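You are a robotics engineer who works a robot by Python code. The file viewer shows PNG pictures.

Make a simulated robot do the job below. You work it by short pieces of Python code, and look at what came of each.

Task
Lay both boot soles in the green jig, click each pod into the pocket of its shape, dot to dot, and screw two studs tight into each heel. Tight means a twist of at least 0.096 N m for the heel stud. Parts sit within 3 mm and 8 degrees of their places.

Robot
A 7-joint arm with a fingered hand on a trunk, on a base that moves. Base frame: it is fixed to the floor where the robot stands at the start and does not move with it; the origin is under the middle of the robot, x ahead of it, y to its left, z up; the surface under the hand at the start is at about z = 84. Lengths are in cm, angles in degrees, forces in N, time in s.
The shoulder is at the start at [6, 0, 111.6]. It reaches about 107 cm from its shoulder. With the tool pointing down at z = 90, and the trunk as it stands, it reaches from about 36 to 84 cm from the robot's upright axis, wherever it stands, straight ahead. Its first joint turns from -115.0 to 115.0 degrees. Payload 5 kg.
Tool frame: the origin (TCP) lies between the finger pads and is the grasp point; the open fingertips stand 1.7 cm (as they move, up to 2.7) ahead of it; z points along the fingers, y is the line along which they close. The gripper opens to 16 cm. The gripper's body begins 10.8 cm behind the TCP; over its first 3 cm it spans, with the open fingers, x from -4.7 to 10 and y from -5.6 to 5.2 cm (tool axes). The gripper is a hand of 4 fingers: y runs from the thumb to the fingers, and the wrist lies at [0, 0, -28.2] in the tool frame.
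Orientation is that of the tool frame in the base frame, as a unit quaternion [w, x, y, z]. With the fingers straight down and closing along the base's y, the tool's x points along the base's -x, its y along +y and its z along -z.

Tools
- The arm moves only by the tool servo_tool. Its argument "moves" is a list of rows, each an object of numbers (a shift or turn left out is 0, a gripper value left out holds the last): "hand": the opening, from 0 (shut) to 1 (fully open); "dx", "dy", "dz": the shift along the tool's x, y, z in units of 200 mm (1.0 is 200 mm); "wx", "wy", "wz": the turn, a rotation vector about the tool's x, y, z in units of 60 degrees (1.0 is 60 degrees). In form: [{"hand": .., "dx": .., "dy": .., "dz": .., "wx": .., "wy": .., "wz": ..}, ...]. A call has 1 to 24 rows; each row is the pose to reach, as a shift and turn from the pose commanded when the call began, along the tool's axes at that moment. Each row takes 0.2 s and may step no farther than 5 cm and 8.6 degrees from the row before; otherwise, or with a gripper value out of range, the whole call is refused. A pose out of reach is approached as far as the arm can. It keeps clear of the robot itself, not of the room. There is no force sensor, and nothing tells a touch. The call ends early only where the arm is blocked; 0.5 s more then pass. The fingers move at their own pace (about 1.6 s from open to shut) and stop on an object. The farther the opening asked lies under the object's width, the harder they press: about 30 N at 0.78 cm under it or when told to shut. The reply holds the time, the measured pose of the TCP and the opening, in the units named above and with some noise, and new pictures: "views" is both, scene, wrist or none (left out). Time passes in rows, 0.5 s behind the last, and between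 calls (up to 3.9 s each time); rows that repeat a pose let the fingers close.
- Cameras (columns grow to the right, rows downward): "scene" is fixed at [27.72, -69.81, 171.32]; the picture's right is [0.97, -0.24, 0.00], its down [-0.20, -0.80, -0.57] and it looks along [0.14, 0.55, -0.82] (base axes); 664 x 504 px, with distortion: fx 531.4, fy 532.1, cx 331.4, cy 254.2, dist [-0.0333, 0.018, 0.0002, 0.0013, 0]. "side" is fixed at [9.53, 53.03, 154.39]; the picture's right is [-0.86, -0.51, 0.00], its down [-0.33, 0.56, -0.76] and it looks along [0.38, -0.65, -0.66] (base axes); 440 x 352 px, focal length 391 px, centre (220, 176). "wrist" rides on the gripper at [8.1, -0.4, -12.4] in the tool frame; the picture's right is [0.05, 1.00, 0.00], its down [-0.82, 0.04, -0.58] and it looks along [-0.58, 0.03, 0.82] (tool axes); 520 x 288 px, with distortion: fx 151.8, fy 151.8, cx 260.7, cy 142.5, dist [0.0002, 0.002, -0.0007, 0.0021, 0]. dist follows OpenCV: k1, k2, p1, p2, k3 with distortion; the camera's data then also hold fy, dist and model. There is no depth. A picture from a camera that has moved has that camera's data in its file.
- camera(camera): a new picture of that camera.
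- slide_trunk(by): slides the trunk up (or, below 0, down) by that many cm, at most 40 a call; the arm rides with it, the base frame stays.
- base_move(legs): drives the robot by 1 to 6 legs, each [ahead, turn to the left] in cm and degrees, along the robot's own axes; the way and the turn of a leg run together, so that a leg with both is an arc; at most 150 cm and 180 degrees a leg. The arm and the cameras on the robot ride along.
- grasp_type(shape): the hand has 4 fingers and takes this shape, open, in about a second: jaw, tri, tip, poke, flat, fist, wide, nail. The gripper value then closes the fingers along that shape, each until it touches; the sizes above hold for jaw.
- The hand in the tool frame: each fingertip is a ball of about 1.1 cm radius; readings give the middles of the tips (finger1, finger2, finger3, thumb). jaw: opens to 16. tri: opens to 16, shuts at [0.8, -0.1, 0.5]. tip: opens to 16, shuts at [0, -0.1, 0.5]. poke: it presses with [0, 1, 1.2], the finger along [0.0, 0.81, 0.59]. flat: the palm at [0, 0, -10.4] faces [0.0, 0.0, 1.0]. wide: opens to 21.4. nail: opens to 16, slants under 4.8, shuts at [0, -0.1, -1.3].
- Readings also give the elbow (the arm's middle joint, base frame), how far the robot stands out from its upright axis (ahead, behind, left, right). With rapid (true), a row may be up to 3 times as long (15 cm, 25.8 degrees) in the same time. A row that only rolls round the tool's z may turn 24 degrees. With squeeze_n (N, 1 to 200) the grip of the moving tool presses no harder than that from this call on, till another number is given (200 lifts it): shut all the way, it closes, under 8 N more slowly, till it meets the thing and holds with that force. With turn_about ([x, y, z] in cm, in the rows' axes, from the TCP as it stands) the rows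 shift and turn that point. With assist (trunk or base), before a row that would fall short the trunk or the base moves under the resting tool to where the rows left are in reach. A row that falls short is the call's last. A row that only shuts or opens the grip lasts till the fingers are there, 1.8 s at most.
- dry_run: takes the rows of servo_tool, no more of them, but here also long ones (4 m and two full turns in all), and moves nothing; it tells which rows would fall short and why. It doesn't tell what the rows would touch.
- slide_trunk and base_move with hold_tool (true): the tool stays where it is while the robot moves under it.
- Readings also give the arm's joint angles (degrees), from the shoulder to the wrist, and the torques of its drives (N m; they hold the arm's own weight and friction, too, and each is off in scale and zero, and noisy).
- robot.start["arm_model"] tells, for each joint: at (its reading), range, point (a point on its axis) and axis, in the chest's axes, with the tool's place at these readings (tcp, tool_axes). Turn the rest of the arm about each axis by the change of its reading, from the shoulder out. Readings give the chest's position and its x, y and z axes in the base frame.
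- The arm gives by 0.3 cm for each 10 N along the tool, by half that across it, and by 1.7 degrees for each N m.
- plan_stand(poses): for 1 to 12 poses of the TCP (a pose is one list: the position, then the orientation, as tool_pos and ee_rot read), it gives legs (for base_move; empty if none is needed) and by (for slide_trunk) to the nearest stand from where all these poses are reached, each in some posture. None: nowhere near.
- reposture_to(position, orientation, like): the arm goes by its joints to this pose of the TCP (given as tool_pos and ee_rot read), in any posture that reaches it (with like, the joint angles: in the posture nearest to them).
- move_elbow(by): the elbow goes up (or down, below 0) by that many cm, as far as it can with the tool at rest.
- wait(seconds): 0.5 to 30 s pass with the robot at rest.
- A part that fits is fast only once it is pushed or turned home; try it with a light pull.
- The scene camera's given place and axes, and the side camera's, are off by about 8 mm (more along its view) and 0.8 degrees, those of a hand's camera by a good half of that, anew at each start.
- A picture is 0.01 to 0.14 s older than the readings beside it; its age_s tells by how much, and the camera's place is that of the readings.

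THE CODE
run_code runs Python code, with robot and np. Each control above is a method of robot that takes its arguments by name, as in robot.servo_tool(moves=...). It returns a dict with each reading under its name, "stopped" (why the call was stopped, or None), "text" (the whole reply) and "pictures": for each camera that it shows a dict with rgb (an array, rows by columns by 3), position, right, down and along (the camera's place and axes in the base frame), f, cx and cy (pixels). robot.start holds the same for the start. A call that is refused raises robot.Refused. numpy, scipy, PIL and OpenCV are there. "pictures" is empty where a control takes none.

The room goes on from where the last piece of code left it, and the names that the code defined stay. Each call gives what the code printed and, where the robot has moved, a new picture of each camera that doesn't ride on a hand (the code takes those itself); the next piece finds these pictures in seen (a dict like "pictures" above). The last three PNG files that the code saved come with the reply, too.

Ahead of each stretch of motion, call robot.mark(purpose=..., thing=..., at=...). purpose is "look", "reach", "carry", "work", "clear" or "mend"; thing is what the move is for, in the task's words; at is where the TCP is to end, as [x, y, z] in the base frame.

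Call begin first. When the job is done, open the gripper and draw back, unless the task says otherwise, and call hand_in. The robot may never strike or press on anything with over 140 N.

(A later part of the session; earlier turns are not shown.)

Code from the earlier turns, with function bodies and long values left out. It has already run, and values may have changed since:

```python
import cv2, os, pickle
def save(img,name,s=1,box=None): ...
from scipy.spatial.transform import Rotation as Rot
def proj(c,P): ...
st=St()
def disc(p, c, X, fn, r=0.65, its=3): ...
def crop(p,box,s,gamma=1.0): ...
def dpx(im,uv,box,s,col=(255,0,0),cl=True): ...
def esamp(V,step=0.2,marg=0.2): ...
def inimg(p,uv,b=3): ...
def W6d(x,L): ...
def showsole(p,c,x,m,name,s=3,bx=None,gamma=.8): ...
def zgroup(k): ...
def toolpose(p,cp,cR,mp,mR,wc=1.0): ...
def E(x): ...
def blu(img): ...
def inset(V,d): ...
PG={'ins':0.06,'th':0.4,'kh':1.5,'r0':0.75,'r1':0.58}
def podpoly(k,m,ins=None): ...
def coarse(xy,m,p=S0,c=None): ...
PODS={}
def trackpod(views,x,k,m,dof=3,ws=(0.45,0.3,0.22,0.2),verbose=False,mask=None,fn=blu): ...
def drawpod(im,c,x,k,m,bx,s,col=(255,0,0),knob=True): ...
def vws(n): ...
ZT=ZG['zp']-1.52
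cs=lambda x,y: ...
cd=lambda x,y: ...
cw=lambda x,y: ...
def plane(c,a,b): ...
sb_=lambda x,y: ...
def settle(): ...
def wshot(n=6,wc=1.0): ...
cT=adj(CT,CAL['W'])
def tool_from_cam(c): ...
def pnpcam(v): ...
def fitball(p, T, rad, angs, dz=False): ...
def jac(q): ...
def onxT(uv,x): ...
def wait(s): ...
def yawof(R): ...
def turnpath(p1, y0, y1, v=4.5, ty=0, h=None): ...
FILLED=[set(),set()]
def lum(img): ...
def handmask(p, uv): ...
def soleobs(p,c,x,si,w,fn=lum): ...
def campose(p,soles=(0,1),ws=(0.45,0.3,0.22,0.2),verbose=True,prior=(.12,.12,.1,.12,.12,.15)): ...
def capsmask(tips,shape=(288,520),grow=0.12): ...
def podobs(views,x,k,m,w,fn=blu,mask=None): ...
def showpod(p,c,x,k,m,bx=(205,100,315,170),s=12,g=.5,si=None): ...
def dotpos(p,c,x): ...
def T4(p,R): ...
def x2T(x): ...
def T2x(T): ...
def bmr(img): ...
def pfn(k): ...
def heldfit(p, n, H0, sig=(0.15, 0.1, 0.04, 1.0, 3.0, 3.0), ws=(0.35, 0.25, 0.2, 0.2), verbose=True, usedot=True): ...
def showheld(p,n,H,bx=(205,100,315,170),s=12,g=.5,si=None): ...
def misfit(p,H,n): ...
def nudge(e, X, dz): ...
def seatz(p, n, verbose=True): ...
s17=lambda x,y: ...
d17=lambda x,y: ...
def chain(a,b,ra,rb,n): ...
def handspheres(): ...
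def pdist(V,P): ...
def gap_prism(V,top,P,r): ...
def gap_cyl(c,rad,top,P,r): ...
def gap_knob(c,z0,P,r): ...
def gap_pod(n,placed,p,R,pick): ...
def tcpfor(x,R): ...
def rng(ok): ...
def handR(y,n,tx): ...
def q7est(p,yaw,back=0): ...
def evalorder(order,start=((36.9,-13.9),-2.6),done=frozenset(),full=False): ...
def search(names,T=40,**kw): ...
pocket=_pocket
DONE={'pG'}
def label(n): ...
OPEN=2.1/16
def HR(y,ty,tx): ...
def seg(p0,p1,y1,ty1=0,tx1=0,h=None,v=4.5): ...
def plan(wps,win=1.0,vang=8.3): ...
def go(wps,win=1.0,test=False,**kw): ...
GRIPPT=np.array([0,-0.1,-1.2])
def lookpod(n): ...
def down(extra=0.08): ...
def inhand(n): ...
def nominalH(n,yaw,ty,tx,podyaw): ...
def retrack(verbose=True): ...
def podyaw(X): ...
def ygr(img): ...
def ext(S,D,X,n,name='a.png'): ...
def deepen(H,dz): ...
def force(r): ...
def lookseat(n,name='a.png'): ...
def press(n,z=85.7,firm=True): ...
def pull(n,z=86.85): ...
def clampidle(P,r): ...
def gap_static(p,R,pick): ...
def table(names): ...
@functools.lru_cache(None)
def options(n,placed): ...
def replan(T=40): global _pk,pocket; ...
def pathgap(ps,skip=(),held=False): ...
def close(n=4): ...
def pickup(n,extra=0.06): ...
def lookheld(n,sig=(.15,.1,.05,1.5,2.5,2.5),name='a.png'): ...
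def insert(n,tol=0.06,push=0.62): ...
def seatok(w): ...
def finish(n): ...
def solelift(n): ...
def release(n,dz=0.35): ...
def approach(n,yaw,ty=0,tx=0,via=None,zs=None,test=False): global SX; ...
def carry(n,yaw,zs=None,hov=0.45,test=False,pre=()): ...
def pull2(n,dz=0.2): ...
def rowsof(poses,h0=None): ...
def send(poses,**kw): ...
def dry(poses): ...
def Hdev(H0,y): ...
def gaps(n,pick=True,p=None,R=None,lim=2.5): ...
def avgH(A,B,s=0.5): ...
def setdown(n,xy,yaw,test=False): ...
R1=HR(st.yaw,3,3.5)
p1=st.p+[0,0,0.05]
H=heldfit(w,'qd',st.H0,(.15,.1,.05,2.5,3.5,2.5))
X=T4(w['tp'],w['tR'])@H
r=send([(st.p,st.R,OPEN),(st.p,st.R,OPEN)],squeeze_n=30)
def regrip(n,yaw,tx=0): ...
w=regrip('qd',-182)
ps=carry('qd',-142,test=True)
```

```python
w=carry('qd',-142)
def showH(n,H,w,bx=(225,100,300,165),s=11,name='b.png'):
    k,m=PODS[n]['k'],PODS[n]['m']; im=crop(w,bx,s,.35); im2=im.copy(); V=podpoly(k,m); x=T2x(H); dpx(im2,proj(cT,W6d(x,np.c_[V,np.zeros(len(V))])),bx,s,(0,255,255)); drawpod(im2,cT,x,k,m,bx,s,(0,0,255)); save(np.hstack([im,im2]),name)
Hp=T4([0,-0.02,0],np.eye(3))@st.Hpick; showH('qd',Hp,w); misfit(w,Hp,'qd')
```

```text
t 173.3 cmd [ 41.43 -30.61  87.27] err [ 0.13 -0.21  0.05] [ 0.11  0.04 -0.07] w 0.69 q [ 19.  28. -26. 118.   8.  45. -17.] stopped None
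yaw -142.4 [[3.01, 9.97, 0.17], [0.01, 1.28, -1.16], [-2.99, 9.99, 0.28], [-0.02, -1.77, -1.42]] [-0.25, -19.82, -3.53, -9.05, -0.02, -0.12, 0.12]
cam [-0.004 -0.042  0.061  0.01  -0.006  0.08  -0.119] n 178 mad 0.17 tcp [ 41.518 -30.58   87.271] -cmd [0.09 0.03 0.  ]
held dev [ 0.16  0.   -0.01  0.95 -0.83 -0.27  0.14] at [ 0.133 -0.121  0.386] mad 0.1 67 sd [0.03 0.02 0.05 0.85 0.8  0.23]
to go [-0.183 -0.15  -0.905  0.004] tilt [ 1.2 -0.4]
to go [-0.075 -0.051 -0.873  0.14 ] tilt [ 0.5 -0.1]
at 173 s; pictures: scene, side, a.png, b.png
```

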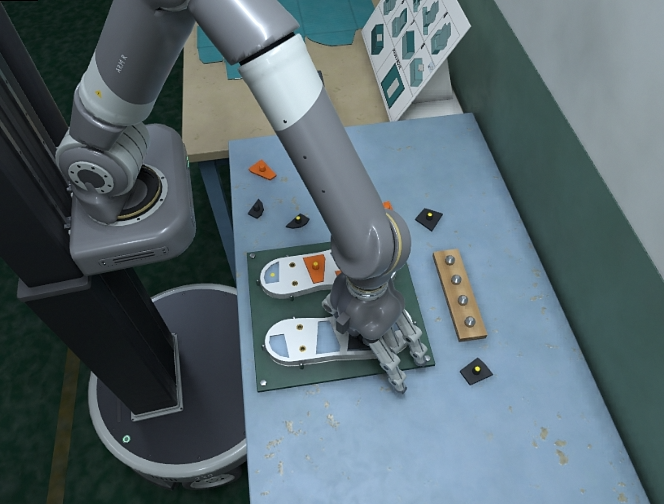

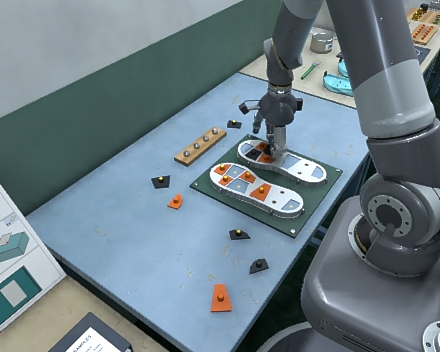

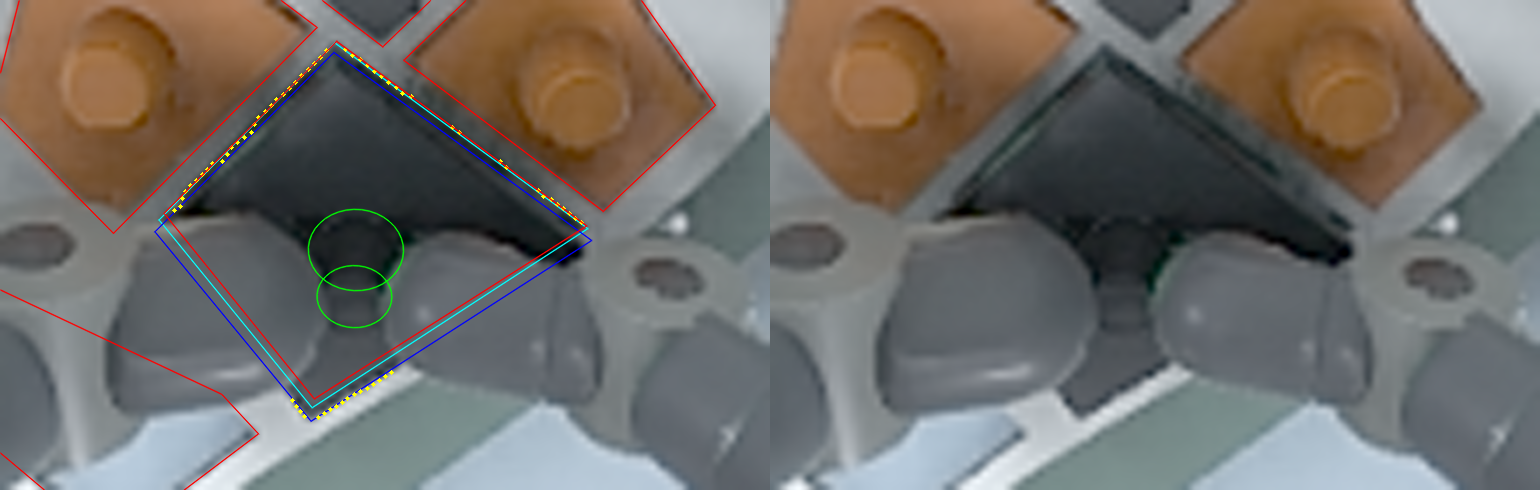

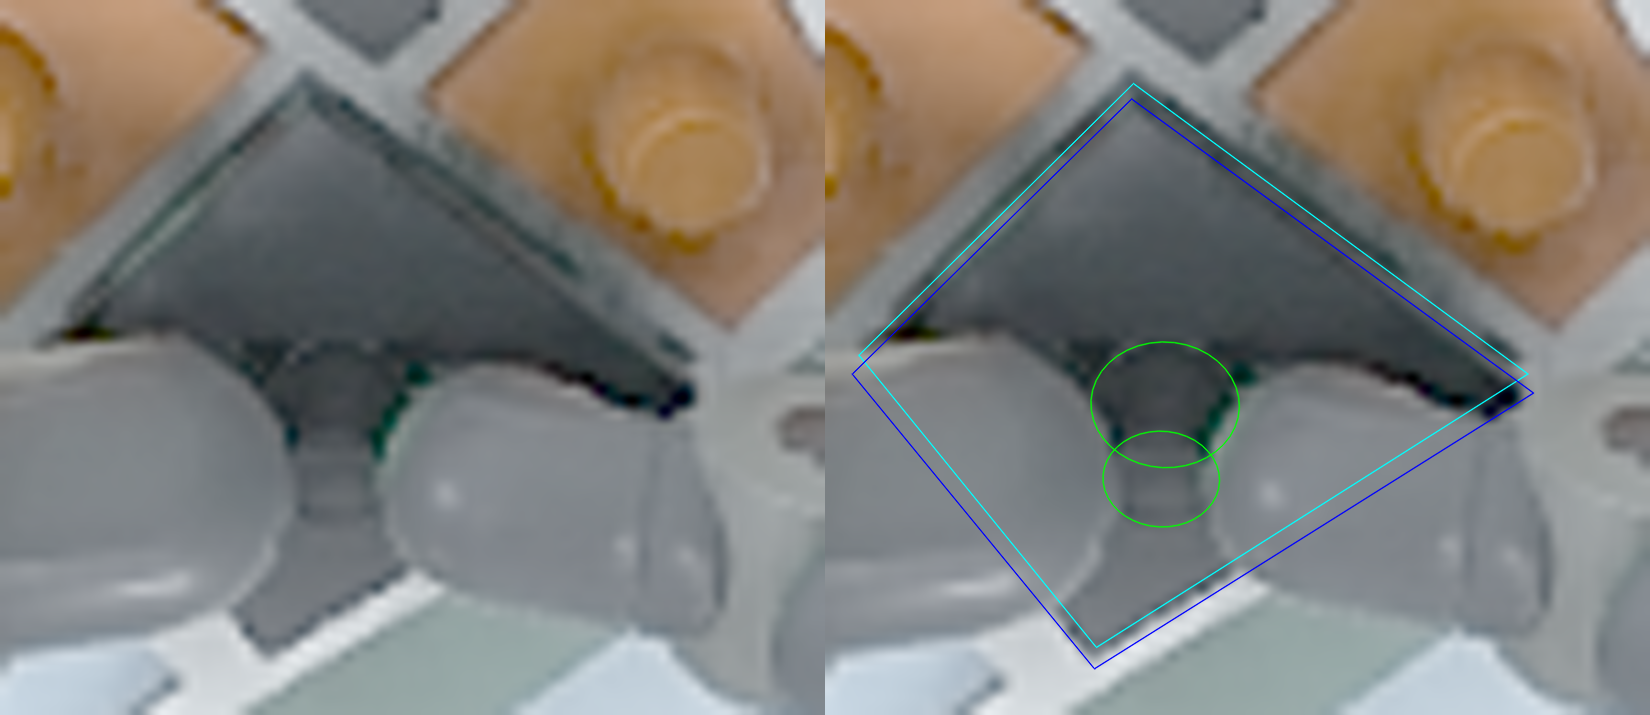

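```python
st.H=T4([0.03,-0.05,0],np.eye(3))@st.Hpick; st.e,st.X=misfit(w,st.H,'qd')
insert('qd',push=0.88); w=lookseat('qd')
```

```text
to go [-0.081 -0.093 -0.873  0.14 ] tilt [ 0.5 -0.1]
t 174.7 cmd [ 41.35 -30.71  85.52] err [ 0.06 -0.07  0.89] [ 0.04 -0.11 -0.21] w 1.03 q [ 20.  29. -25. 118.   9.  43. -17.] stopped None
F 21.7 [[3.01, 9.97, 0.17], [-0.02, 1.31, -1.33], [-2.99, 9.99, 0.28], [0.0, -1.78, -1.48]] zoff -0.02
cam [ 0.007  0.083 -0.18  -0.013  0.043  0.169 -0.113] n 188 mad 0.16 tcp [ 41.446 -30.639  86.382] -cmd [0.1  0.07 0.87]
seat {}
at 175 s; pictures: scene, side, a.png
```

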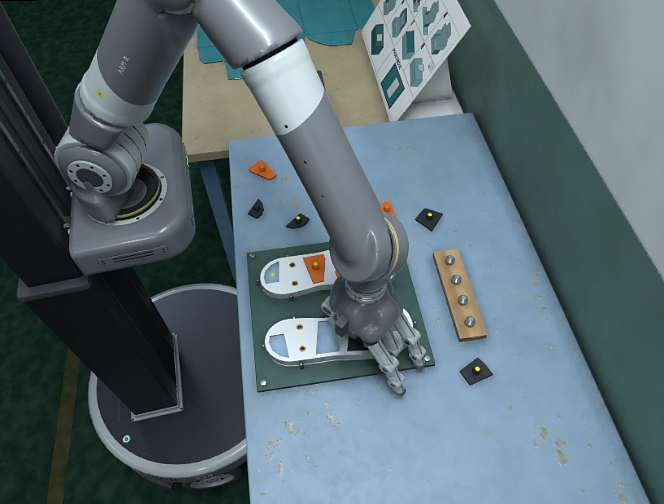

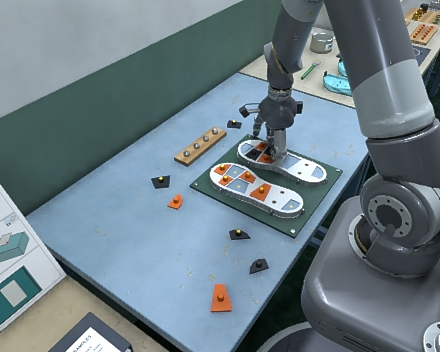

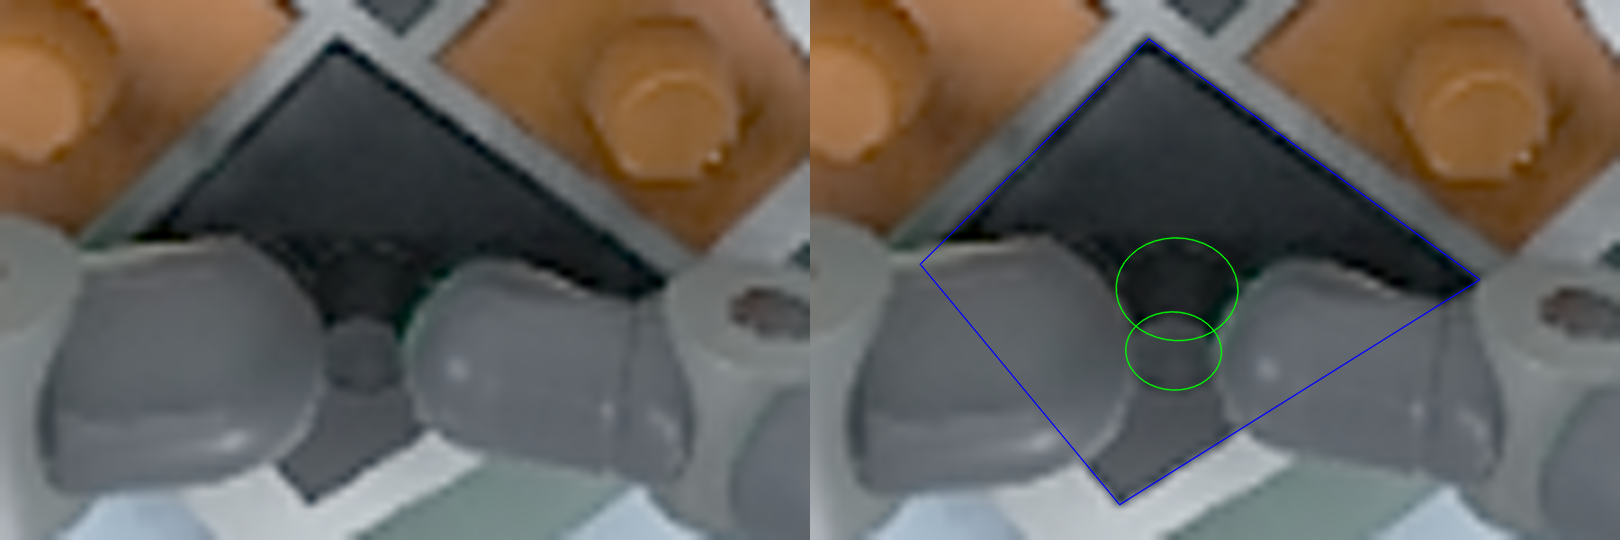

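```python
pull('qd',86.86); solelift('qd')
print(st.r['text'][:1500])
```

```text
t 175.6 cmd [ 41.35 -30.71  86.84] err [ 0.11 -0.08 -0.1 ] [ 0.11  0.04 -0.21] w 0.7 q [ 19.  29. -26. 118.   8.  44. -17.] stopped None
F 0.0 [[3.01, 9.97, 0.17], [-0.02, 1.32, -1.07], [-2.99, 9.99, 0.28], [0.05, -1.67, -1.45]]
cam [-0.034 -0.235 -0.055 -0.027 -0.191 -0.13  -0.094] n 187 mad 0.17 tcp [ 41.413 -30.614  86.662] -cmd [ 0.06  0.09 -0.17]
seat {}
sole lifted at the pod by about 0.08
fixed cams: sole [-0.03 -0.03  0.12 -0.76 -0.25 -0.22] rise at pod 0.162
time: 175.6
tool_pos: [41.46, -30.79, 86.74]
ee_rot: [-0.001, 0.947, 0.322, 0.0]
grip_width: 0.7
shape: nail
fingertips: [[3.01, 9.97, 0.17], [-0.02, 1.32, -1.07], [-2.99, 9.99, 0.28], [0.05, -1.67, -1.45]]
joint angles: [19.1, 28.6, -25.6, 117.8, 8.4, 44.0, -16.8]
joint torques: [0.19, -20.2, -3.79, -8.32, -0.22, 0.25, 0.13]
elbow: [25.77, -8.64, 143.93]
joints allow a turn about the tool's z of: [290.0, -210.0]
trunk travel left (down, up): [-72.5, 26.5]
robot x, y, heading: [0.38, 0.06, 0.1]
stands out: [51.5, 30.2, 34.5, 42.2]
chest position: [0.09, 0.07, 111.55]
chest axes: [[1.0, -0.0001, -0.0001], [0.0001, 1.0, 0.0001], [0.0001, -0.0001, 1.0]]
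at 176 s; pictures: scene, side, b.png
```

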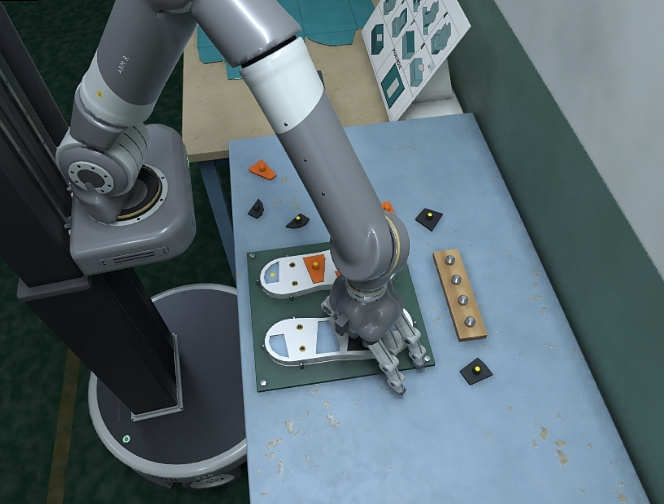

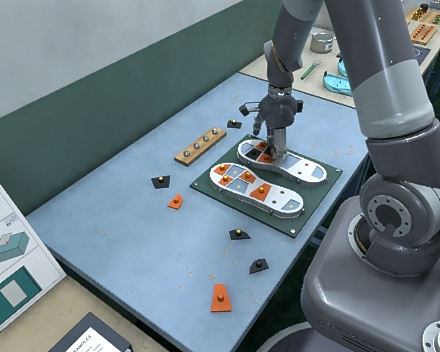

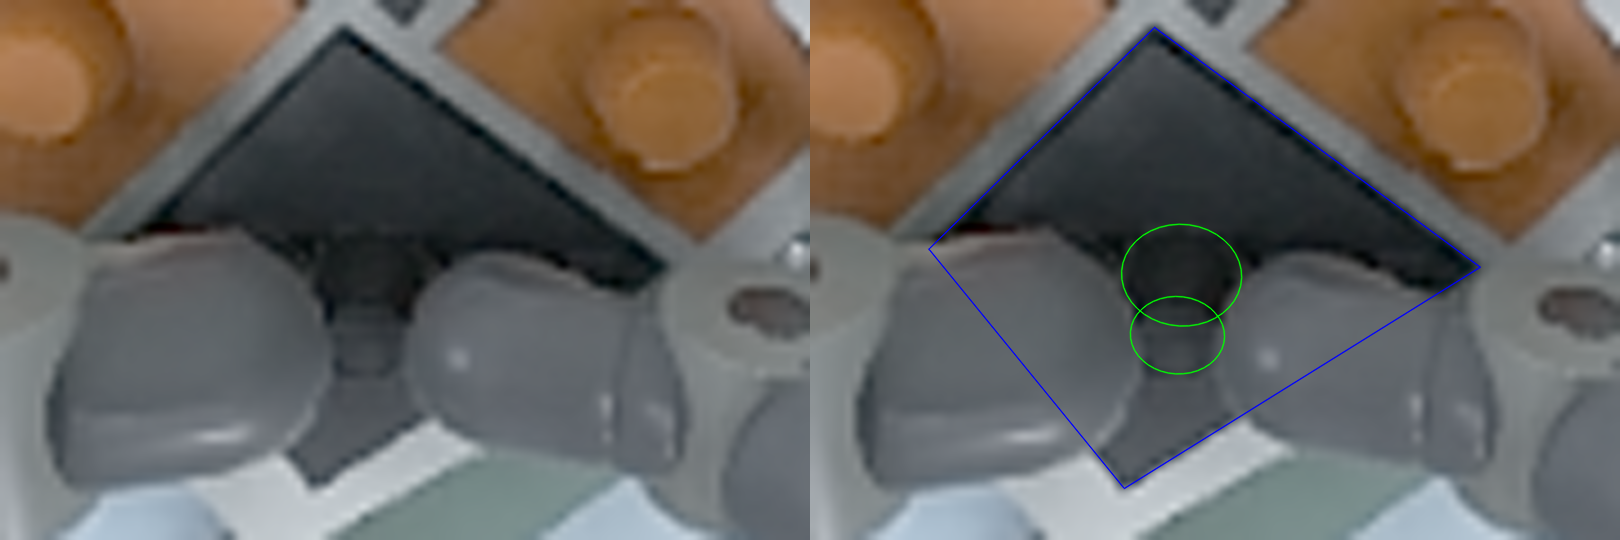

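```python
FILLED[1].add('f1'); DONE.add('qd')
import time; t0=time.time()
replan(20); print(time.time()-t0)
```

```text
205.46742117072728
('pD', 'f1', [-103.74, 33.0, 0.0, 0.8, 16.47])
('qa', 'mid', [66.33, -153.0, 0.0, 0.83, 26.43])
('pE', 'heel', [-104.2, -240.0, 0.0, 1.04, 16.36])
('pF', 'f4', [-278.98, -30.0, 3.0, 0.34, 57.78])
('qc', 'toe', [-2.65, -195.0, 0.0, 0.86, 23.17])
('qb', 'heel', [-129.5, -270.0, 0.0, 1.03, 16.93])
20.529332160949707
at 176 s; pictures: none, as the robot has not moved
```

```python
ps=approach('pD',-104,test=True); g=pathgap(ps,skip=('pD','qd')); print(g)
assert all(v[0]>0.3 for v in g.values())
release('qd',0.3); w=approach('pD',-104); print(gaps('pD'))
```

```text
13 {} every row is in reach
{'jigh': (1.09, 0), 'qf': (1.47, 0), 'qg': (1.35, 0)}
t 176.5 cmd [ 41.35 -30.71  86.54] err [-0.02 -0.1  -0.06] [ 0.11  0.04 -0.21] w 1.66 q [ 19.  29. -25. 118.   9.  44. -17.] stopped None
[[3.02, 10.32, 0.03], [-0.02, 1.73, -1.16], [-2.94, 10.39, 0.05], [-0.02, -2.23, -1.45]]
t 179.6 cmd [62.74 -6.21 86.53] err [ 0.02 -0.01 -0.07] [-0.02 -0.16  0.03] w 2.06 q [ -4.  38. -14.  98.  -2.  53. -15.] stopped None
sole 0 [ 39.768 -14.798  -4.356] moved [0.   0.   0.01] vs jig [-0.01 -0.02  0.52] n 672 0.14
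sole 1 [ 38.466 -28.395  -5.013] moved [-0.02 -0.01 -0.12] vs jig [-0.05  0.12 -0.23] n 660 0.16
cam [ 0.009 -0.056  0.018  0.03  -0.031 -0.02  -0.025] n 141 mad 0.1 tcp [62.68  -6.236 86.498] -cmd [-0.06 -0.03 -0.03]
pod [ 62.579  -6.18   83.906   0.      0.    218.626] mad 0.09 111
was [ 62.64   -6.183 218.482]
to grip [-0.001  0.033 -2.172] tips [[3.0, 12.53, -1.54], [-0.01, 2.09, -1.22], [-2.92, 12.55, -1.48], [-0.03, -2.25, -1.47]]
{}
at 180 s; pictures: scene, side, a.png
```

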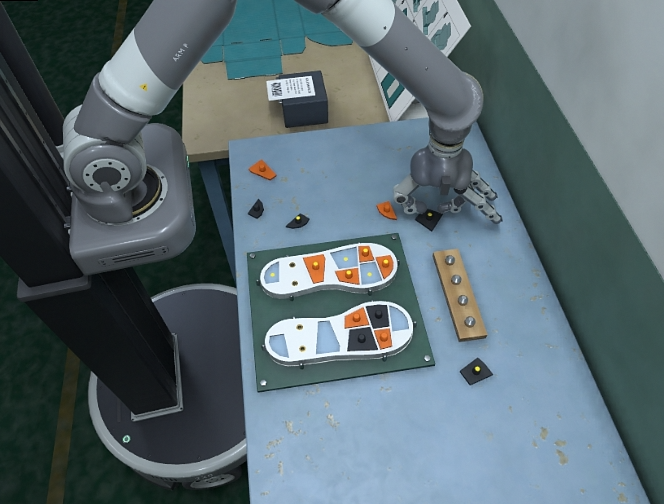

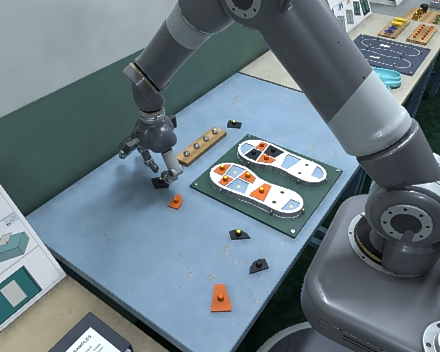

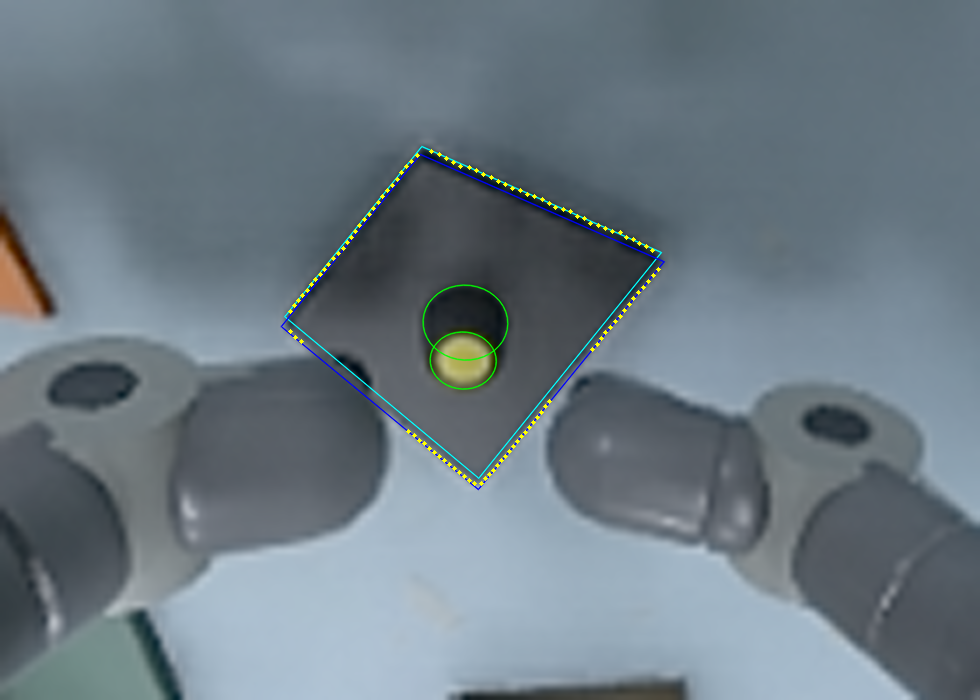

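```python
pickup('pD'); st.Hpick=st.H.copy(); st.wpick=st.w; ps=carry('pD',33,test=True); print(pathgap(ps,skip=('pD',)))
p,R,h=ps[-1]; print(gaps('pD',False,p-[0,0,.9],R))
```

```text
t 180.8 cmd [62.74 -6.17 84.29] err [0.08 0.03 0.03] [ 0.05 -0.25  0.03] w 2.1 q [ -4.  40. -13.  98.  -0.  50. -15.] stopped None
[0.37, -24.87, -2.26, -9.57, -0.04, -0.18, 0.08]
F 1.3
t 181.9 cmd [62.74 -6.17 84.29] err [ 0.1   0.02 -0.  ] [ 0.05 -0.25  0.03] w 1.08 q [ -4.  40. -13.  98.  -0.  50. -15.] stopped None
[[3.03, 12.39, -1.31], [0.09, 1.39, -1.21], [-3.05, 12.38, -1.48], [0.01, -1.96, -1.53]] [-0.08, -25.2, -2.52, -8.55, -0.02, 0.04, 0.08]
held dev [-0.13 -0.07  0.01  1.04 -0.47  0.35 -0.09] at [-0.139 -0.199  0.41 ] mad 0.08 79 sd [0.03 0.01 0.04 0.5  0.51 0.2 ]
24 {} every row is in reach
{'jigh': (1.08, 23), 'pB': (1.12, 23), 'pC': (1.83, 23)}
{'platei': 0.89, 'jigi': 2.45, 'pA': 2.42, 'pB': 0.63, 'pC': 1.56, 'pE': 1.73}
at 182 s; pictures: scene, side, c.png
```

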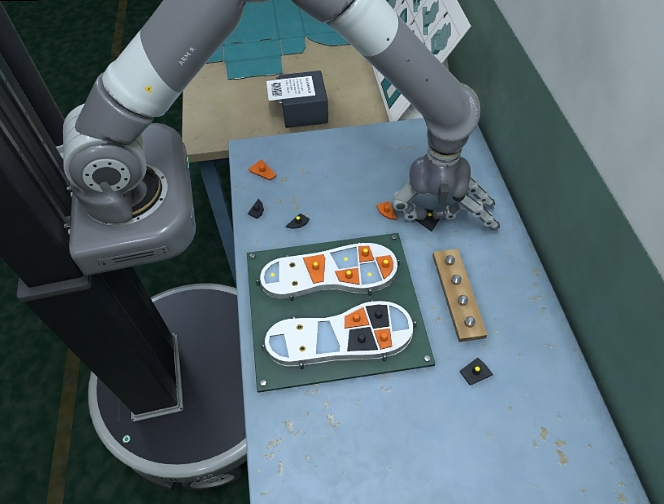

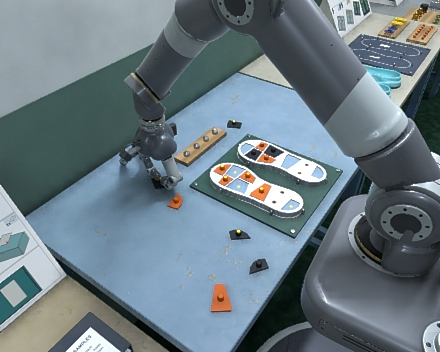

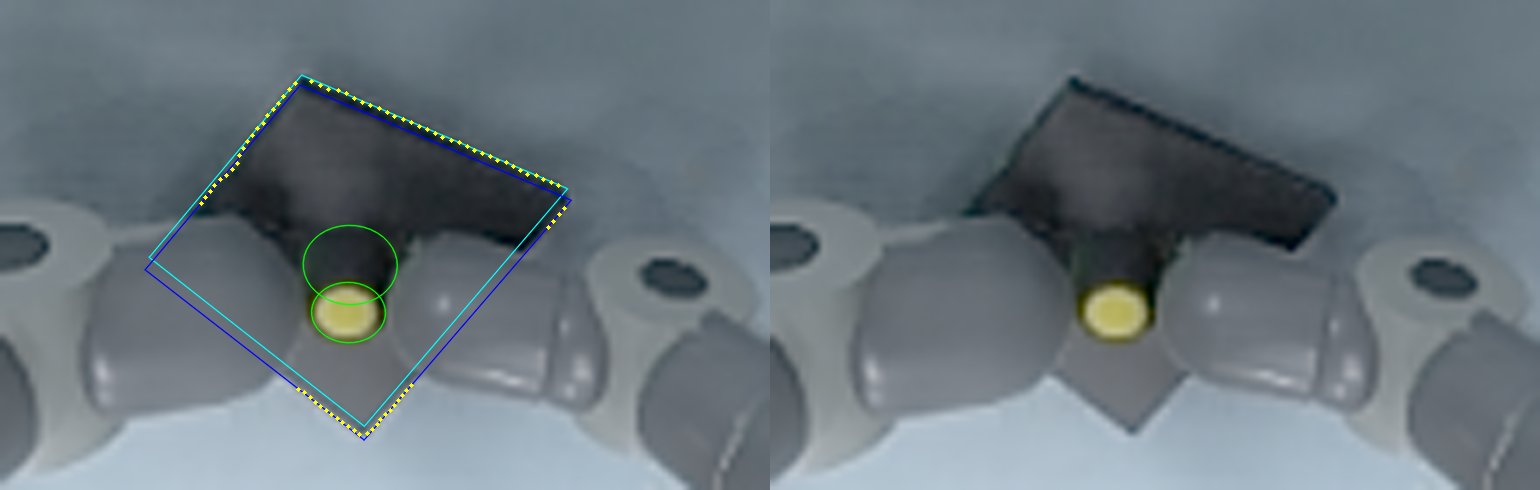

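```python
w=carry('pD',33)
showH('pD',st.Hpick,w); misfit(w,st.Hpick,'pD')
def dotpx(w,H):
    uv,a=disc(w,cT,(H@[0,0,PG['kh'],1])[:3],ygr,0.5,4); return uv
print(dotpx(st.wpick,st.Hpick),dotpx(w,st.Hpick))
```

```text
t 187.0 cmd [ 42.73 -13.03  87.27] err [ 0.19 -0.1  -0.  ] [ 0.    0.   -0.38] w 0.83 q [  32.   18.   13.  132.  -17.   36. -145.] stopped None
yaw 33.4 [[2.98, 10.03, 0.13], [-0.06, 1.26, -1.22], [-3.03, 10.0, 0.18], [0.01, -1.78, -1.53]] [-0.13, -17.19, 0.6, -7.67, -0.01, 0.08, 0.15]
cam [ 0.003 -0.081 -0.054 -0.045  0.     0.003 -0.026] n 158 mad 0.13 tcp [ 42.68  -13.092  87.272] -cmd [-0.05 -0.06 -0.  ]
held dev [ 0.   -0.06 -0.04 -1.76  3.54 -0.14  0.14] at [ 0.098 -0.109  0.356] mad 0.08 69 sd [0.03 0.01 0.04 0.86 0.78 0.38]
to go [ 0.301  0.117 -0.923 -0.149] tilt [3.8 0.3]
to go [ 0.053  0.063 -0.869  0.347] tilt [-1.1  0.5]
[254.33  143.829] [254.144 144.629]
at 187 s; pictures: scene, side, a.png, b.png
```

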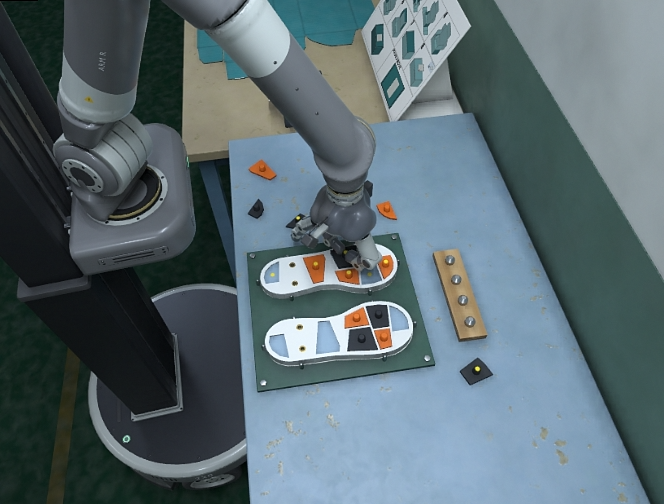

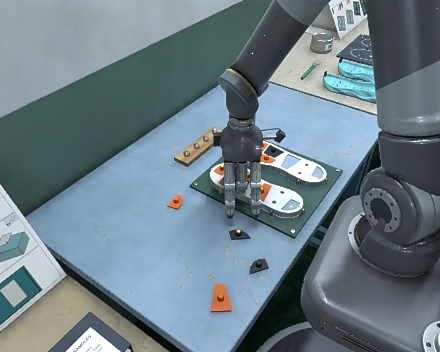

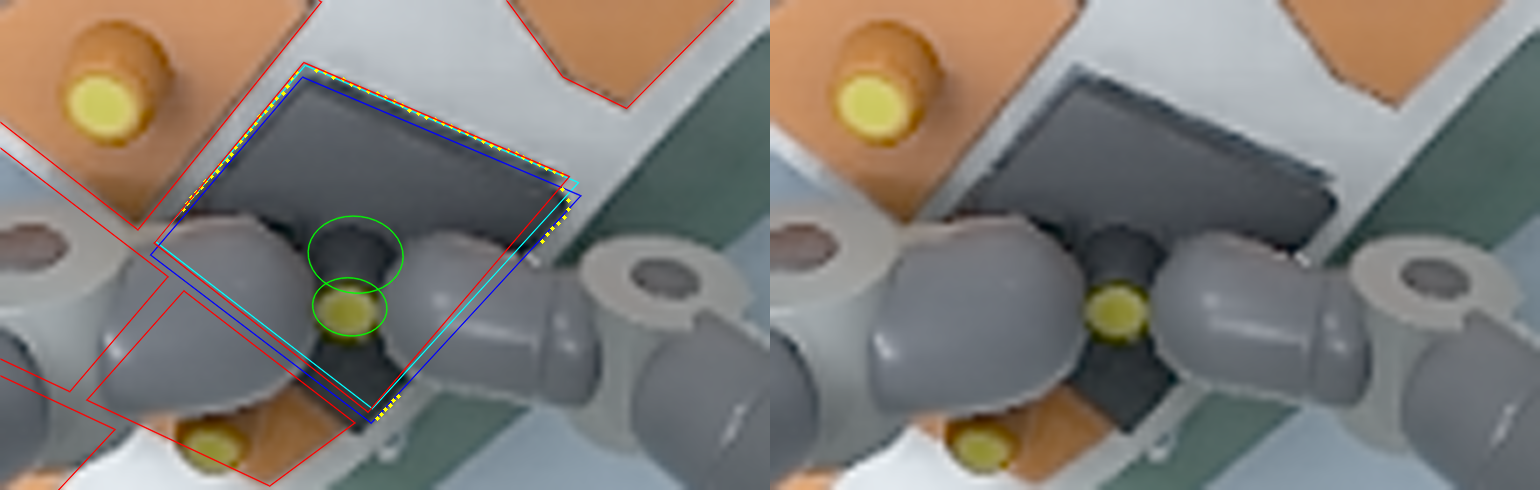

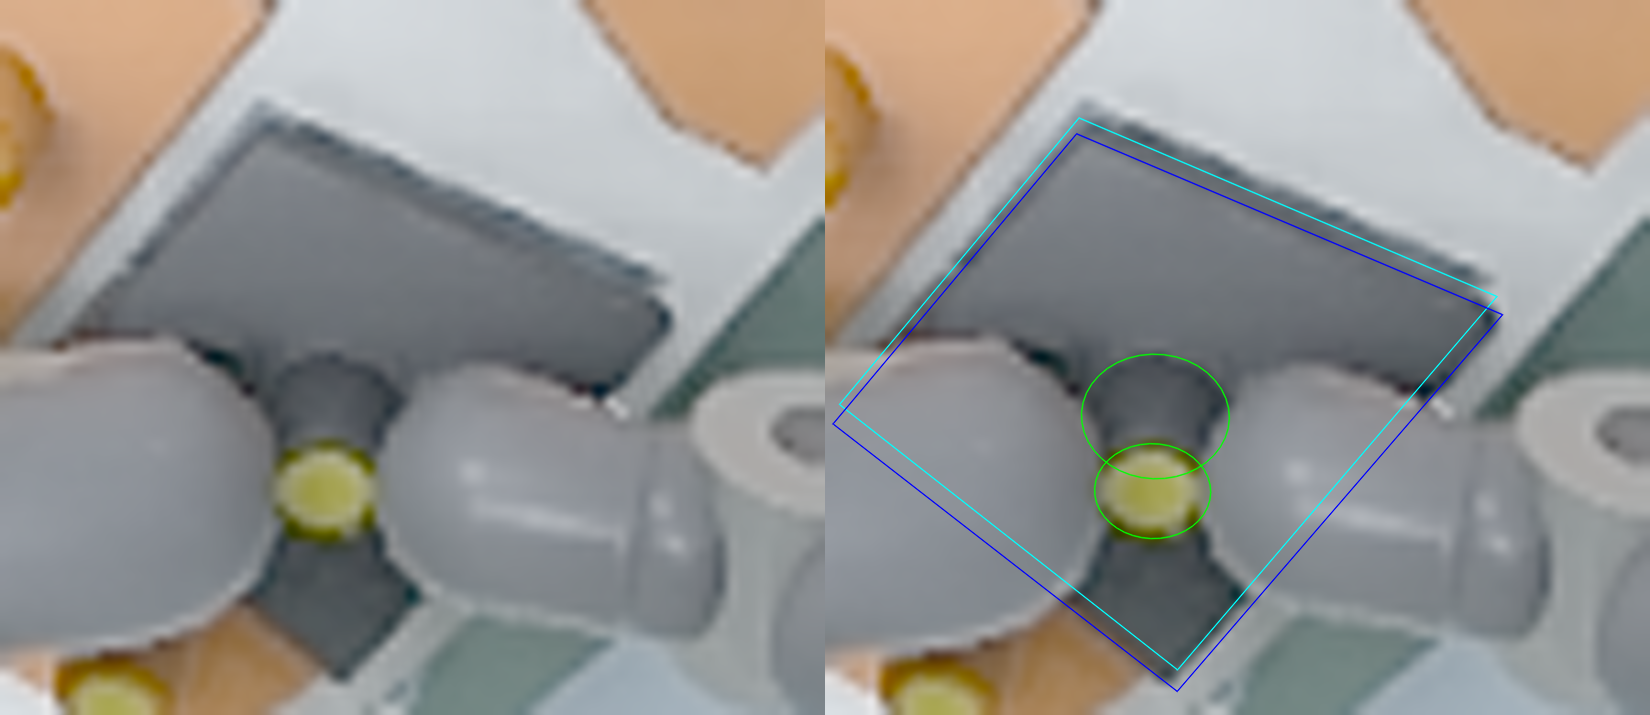

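```python
def cmp2(n,H,bx=(228,104,292,166),s=13):
    k,m=PODS[n]['k'],PODS[n]['m']; out=[]
    for p in (st.wpick,st.w):
        a=p['rgb'].astype(float).mean(2); sub=a[bx[1]:bx[3],bx[0]:bx[2]]; c=np.median(a[120:128,250:262]); g=np.clip((sub-c*0.35)/(c*1.6),0,1)*255
        im=np.dstack([cv2.resize(g,None,fx=s,fy=s,interpolation=cv2.INTER_CUBIC).clip(0,255)]*3).astype(np.uint8).copy()
        V=podpoly(k,m); x=T2x(H)
        for z,col in((0,(0,255,255)),(.34,(255,0,0))):
            for u in proj(cT,W6d(x,np.c_[V,np.full(len(V),z)])): cv2.circle(im,tuple(np.round((u-bx[:2]+.5)*s).astype(int)),3,col,-1)
        out.append(im)
    save(np.hstack(out),'b.png')
cmp2('pD',st.Hpick)
```

```text
at 187 s; pictures: b.png
```

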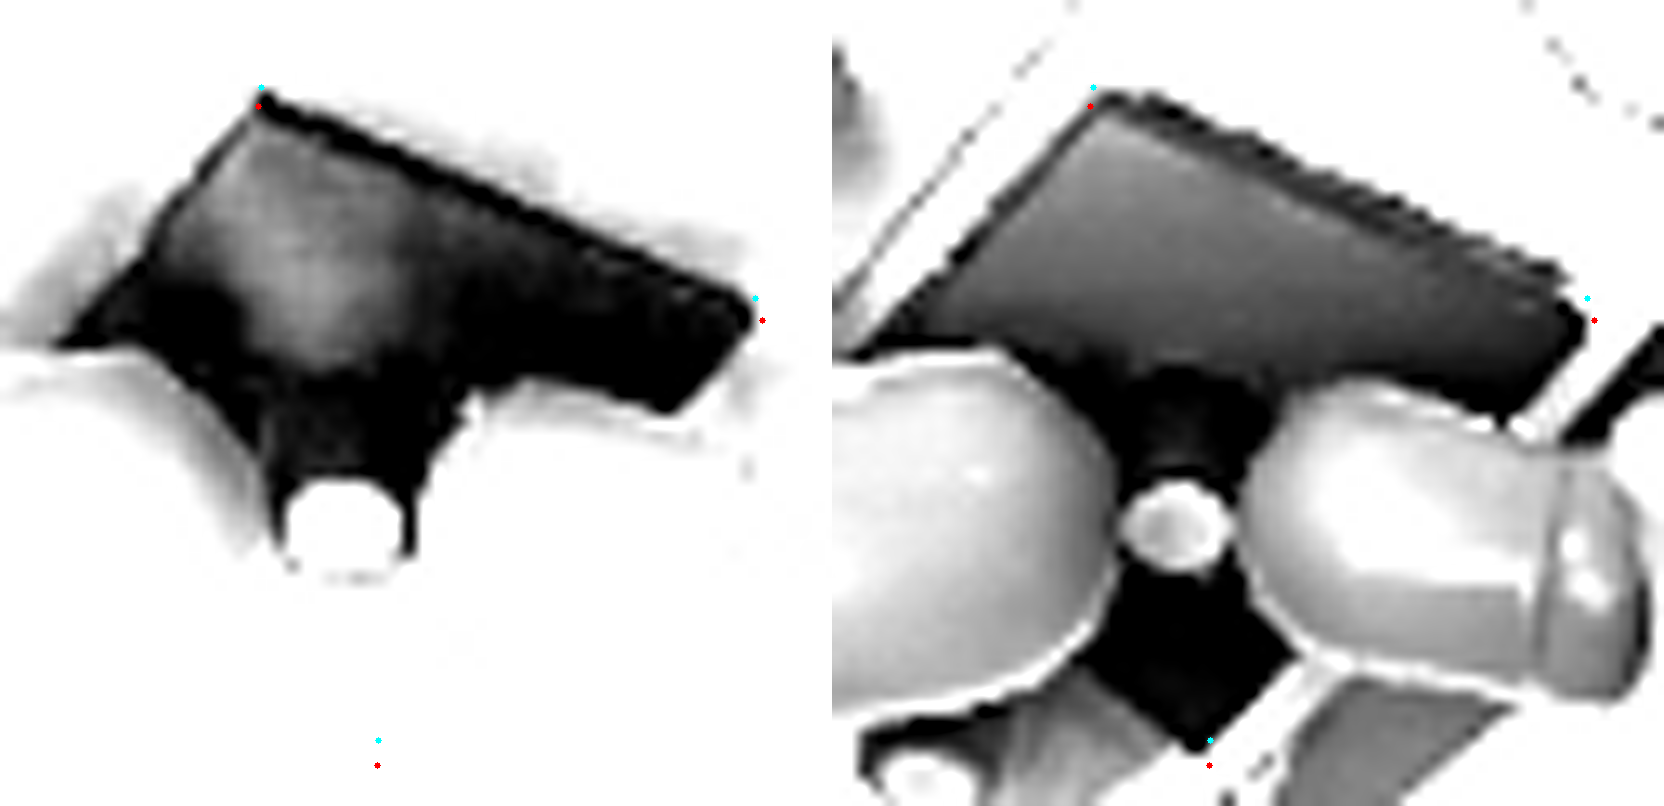

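```python
st.H=Hdev(st.Hpick,[0,0.0,0,0,0,1.3]); cmp2('pD',st.H); st.e,st.X=misfit(w,st.H,'pD')
insert('pD',push=0.88); w=lookseat('pD')
```

```text
to go [ 0.053  0.064 -0.869  1.647] tilt [-1.1  0.5]
t 188.4 cmd [ 42.78 -12.97  85.52] err [ 0.22 -0.16  0.74] [-0.19 -0.54  0.04] w 1.23 q [  32.   20.   13.  132.  -18.   34. -145.] stopped None
F 22.6 [[2.98, 10.03, 0.13], [0.01, 1.39, -1.42], [-3.03, 10.0, 0.18], [-0.01, -1.84, -1.54]] zoff -0.02
cam [ 0.049 -0.078 -0.168 -0.164  0.034  0.071 -0.028] n 169 mad 0.15 tcp [ 42.794 -13.083  86.293] -cmd [ 0.01 -0.11  0.77]
seat {'dot': np.float64(0.132), 'side': 0.034}
at 188 s; pictures: scene, side, b.png, a.png
```

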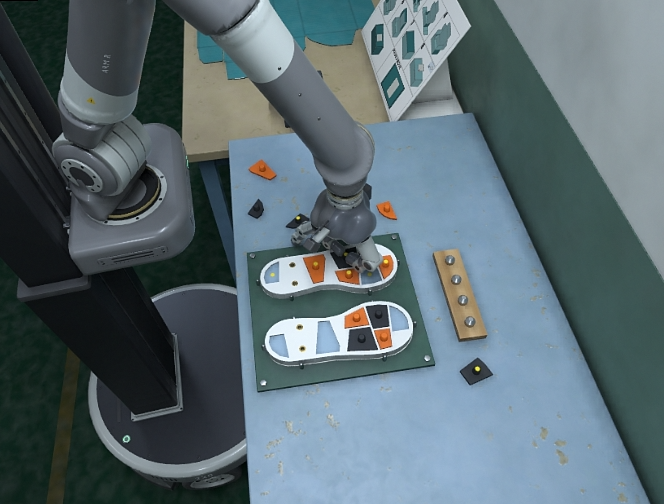

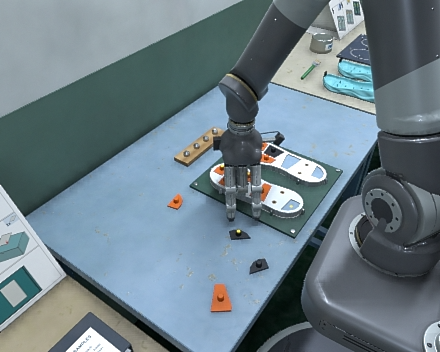

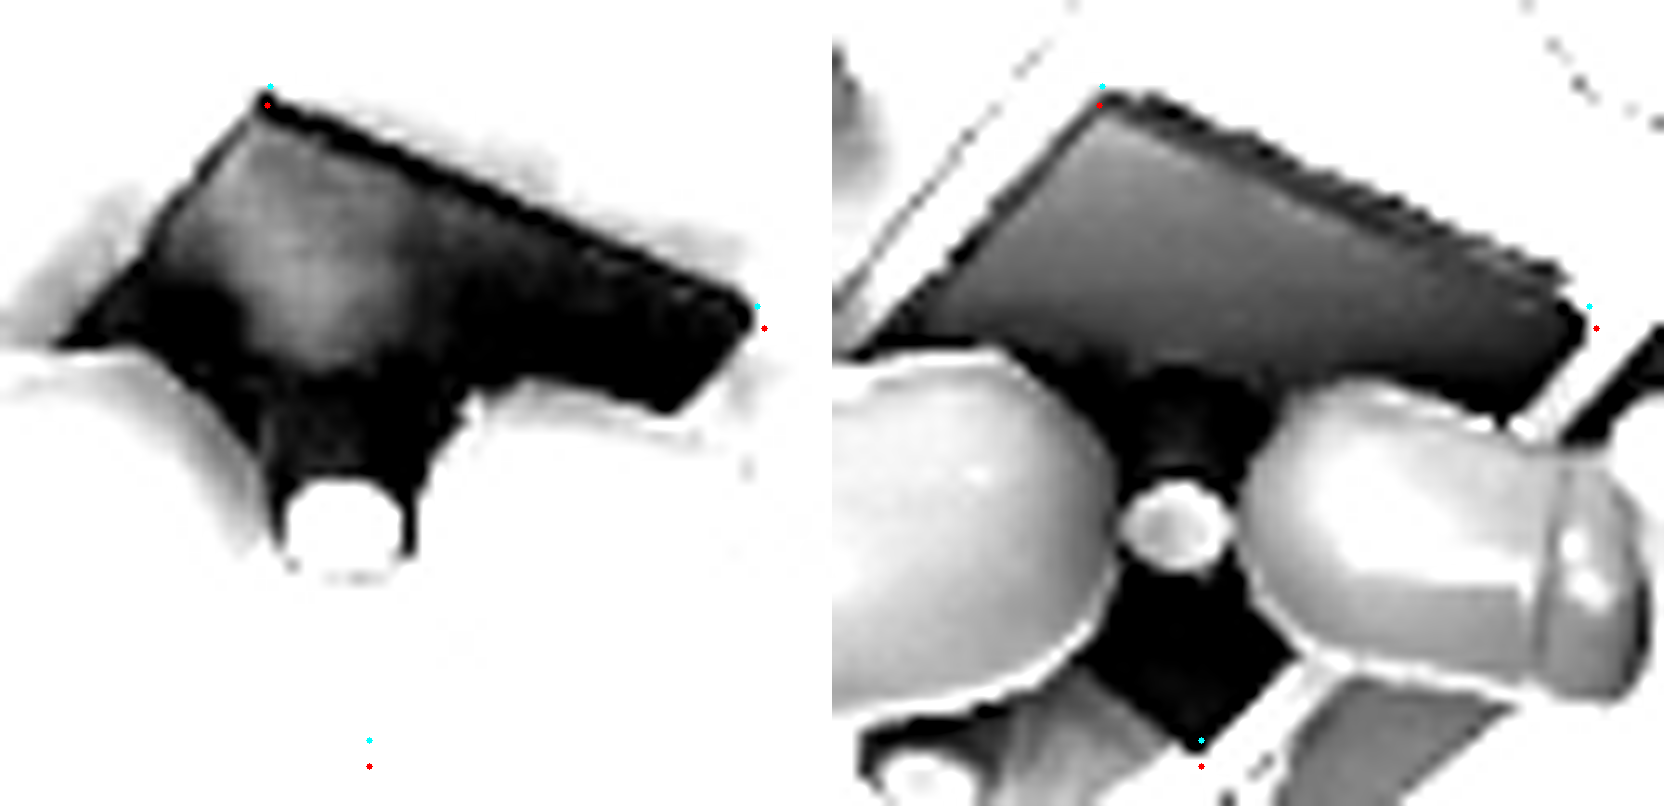

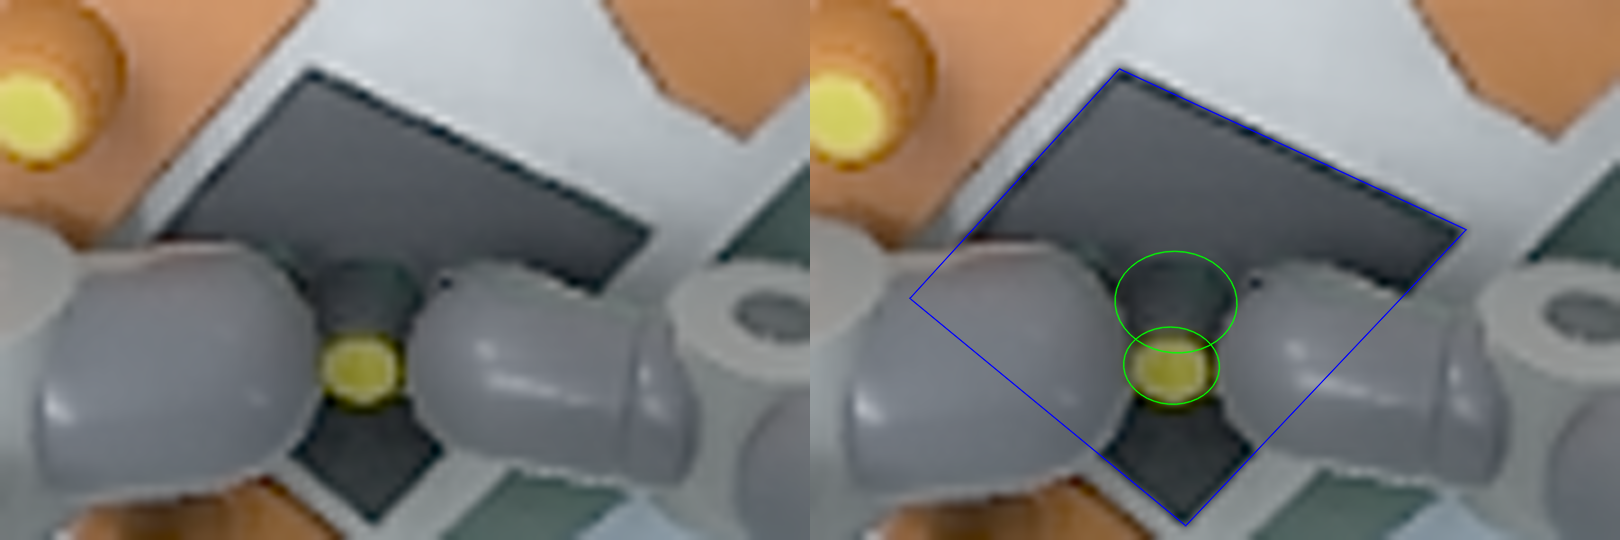

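```python
pull('pD',86.86); solelift('pD')
def P7(p,R):
    q=Rot.from_matrix(R).as_quat(); return [float(a) for a in p]+[float(q[3]),float(q[0]),float(q[1]),float(q[2])]
PL=[('qa',66,-153),('pE',-104,-240),('pF',-279,-30),('qc',-3,-195),('qb',-130,-270)]
ps=[]
for n,a,b in PL: ps+= [P7(PODS[n]['x'][:3]+[0,0,.4],HR(a,0,0)),P7(pocket(n)[:3]+[0,0,4],HR(b,0,0))]
ps+=[P7([61.2,-31.5,85.5],HR(-90,0,0)),P7([28.1,5,90],HR(-130,0,0))]
print(robot.plan_stand(poses=ps)); print({n:pocket(n)[:2].round(1) for n,_,_ in PL})
```

```text
t 189.2 cmd [ 42.78 -12.97  86.84] err [ 0.12 -0.08 -0.1 ] [ 0.14 -0.07  0.  ] w 0.83 q [  32.   19.   14.  132.  -18.   35. -146.] stopped None
F -0.1 [[2.98, 10.03, 0.13], [0.02, 1.31, -1.22], [-3.03, 10.0, 0.18], [0.01, -1.83, -1.48]]
cam [ 0.176  0.036  0.156  0.537 -0.658 -0.223  0.003] n 169 mad 0.15 tcp [ 42.764 -13.058  86.567] -cmd [-0.02 -0.09 -0.28]
seat {'dot': np.float64(0.206), 'side': 0.027}
sole lifted at the pod by about 0.18
fixed cams: sole [-0.02 -0.    0.11  0.6  -0.09  0.12] rise at pod 0.139
{'stopped': None, 'text': 'legs: [[0.0, 71.6], [-23.72, 0.0], [0.0, -71.6]]\nby: 0.0', 'legs': [[0.0, 71.6], [-23.72, 0.0], [0.0, -71.6]], 'by': 0.0, 'pictures': {}}
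{'qa': array([ 35.5, -28.8]), 'pE': array([ 28.6, -13.3]), 'pF': array([ 46.5, -17.6]), 'qc': array([ 48.7, -28.3]), 'qb': array([ 27.2, -28.1])}
at 189 s; pictures: scene, side, b.png
```

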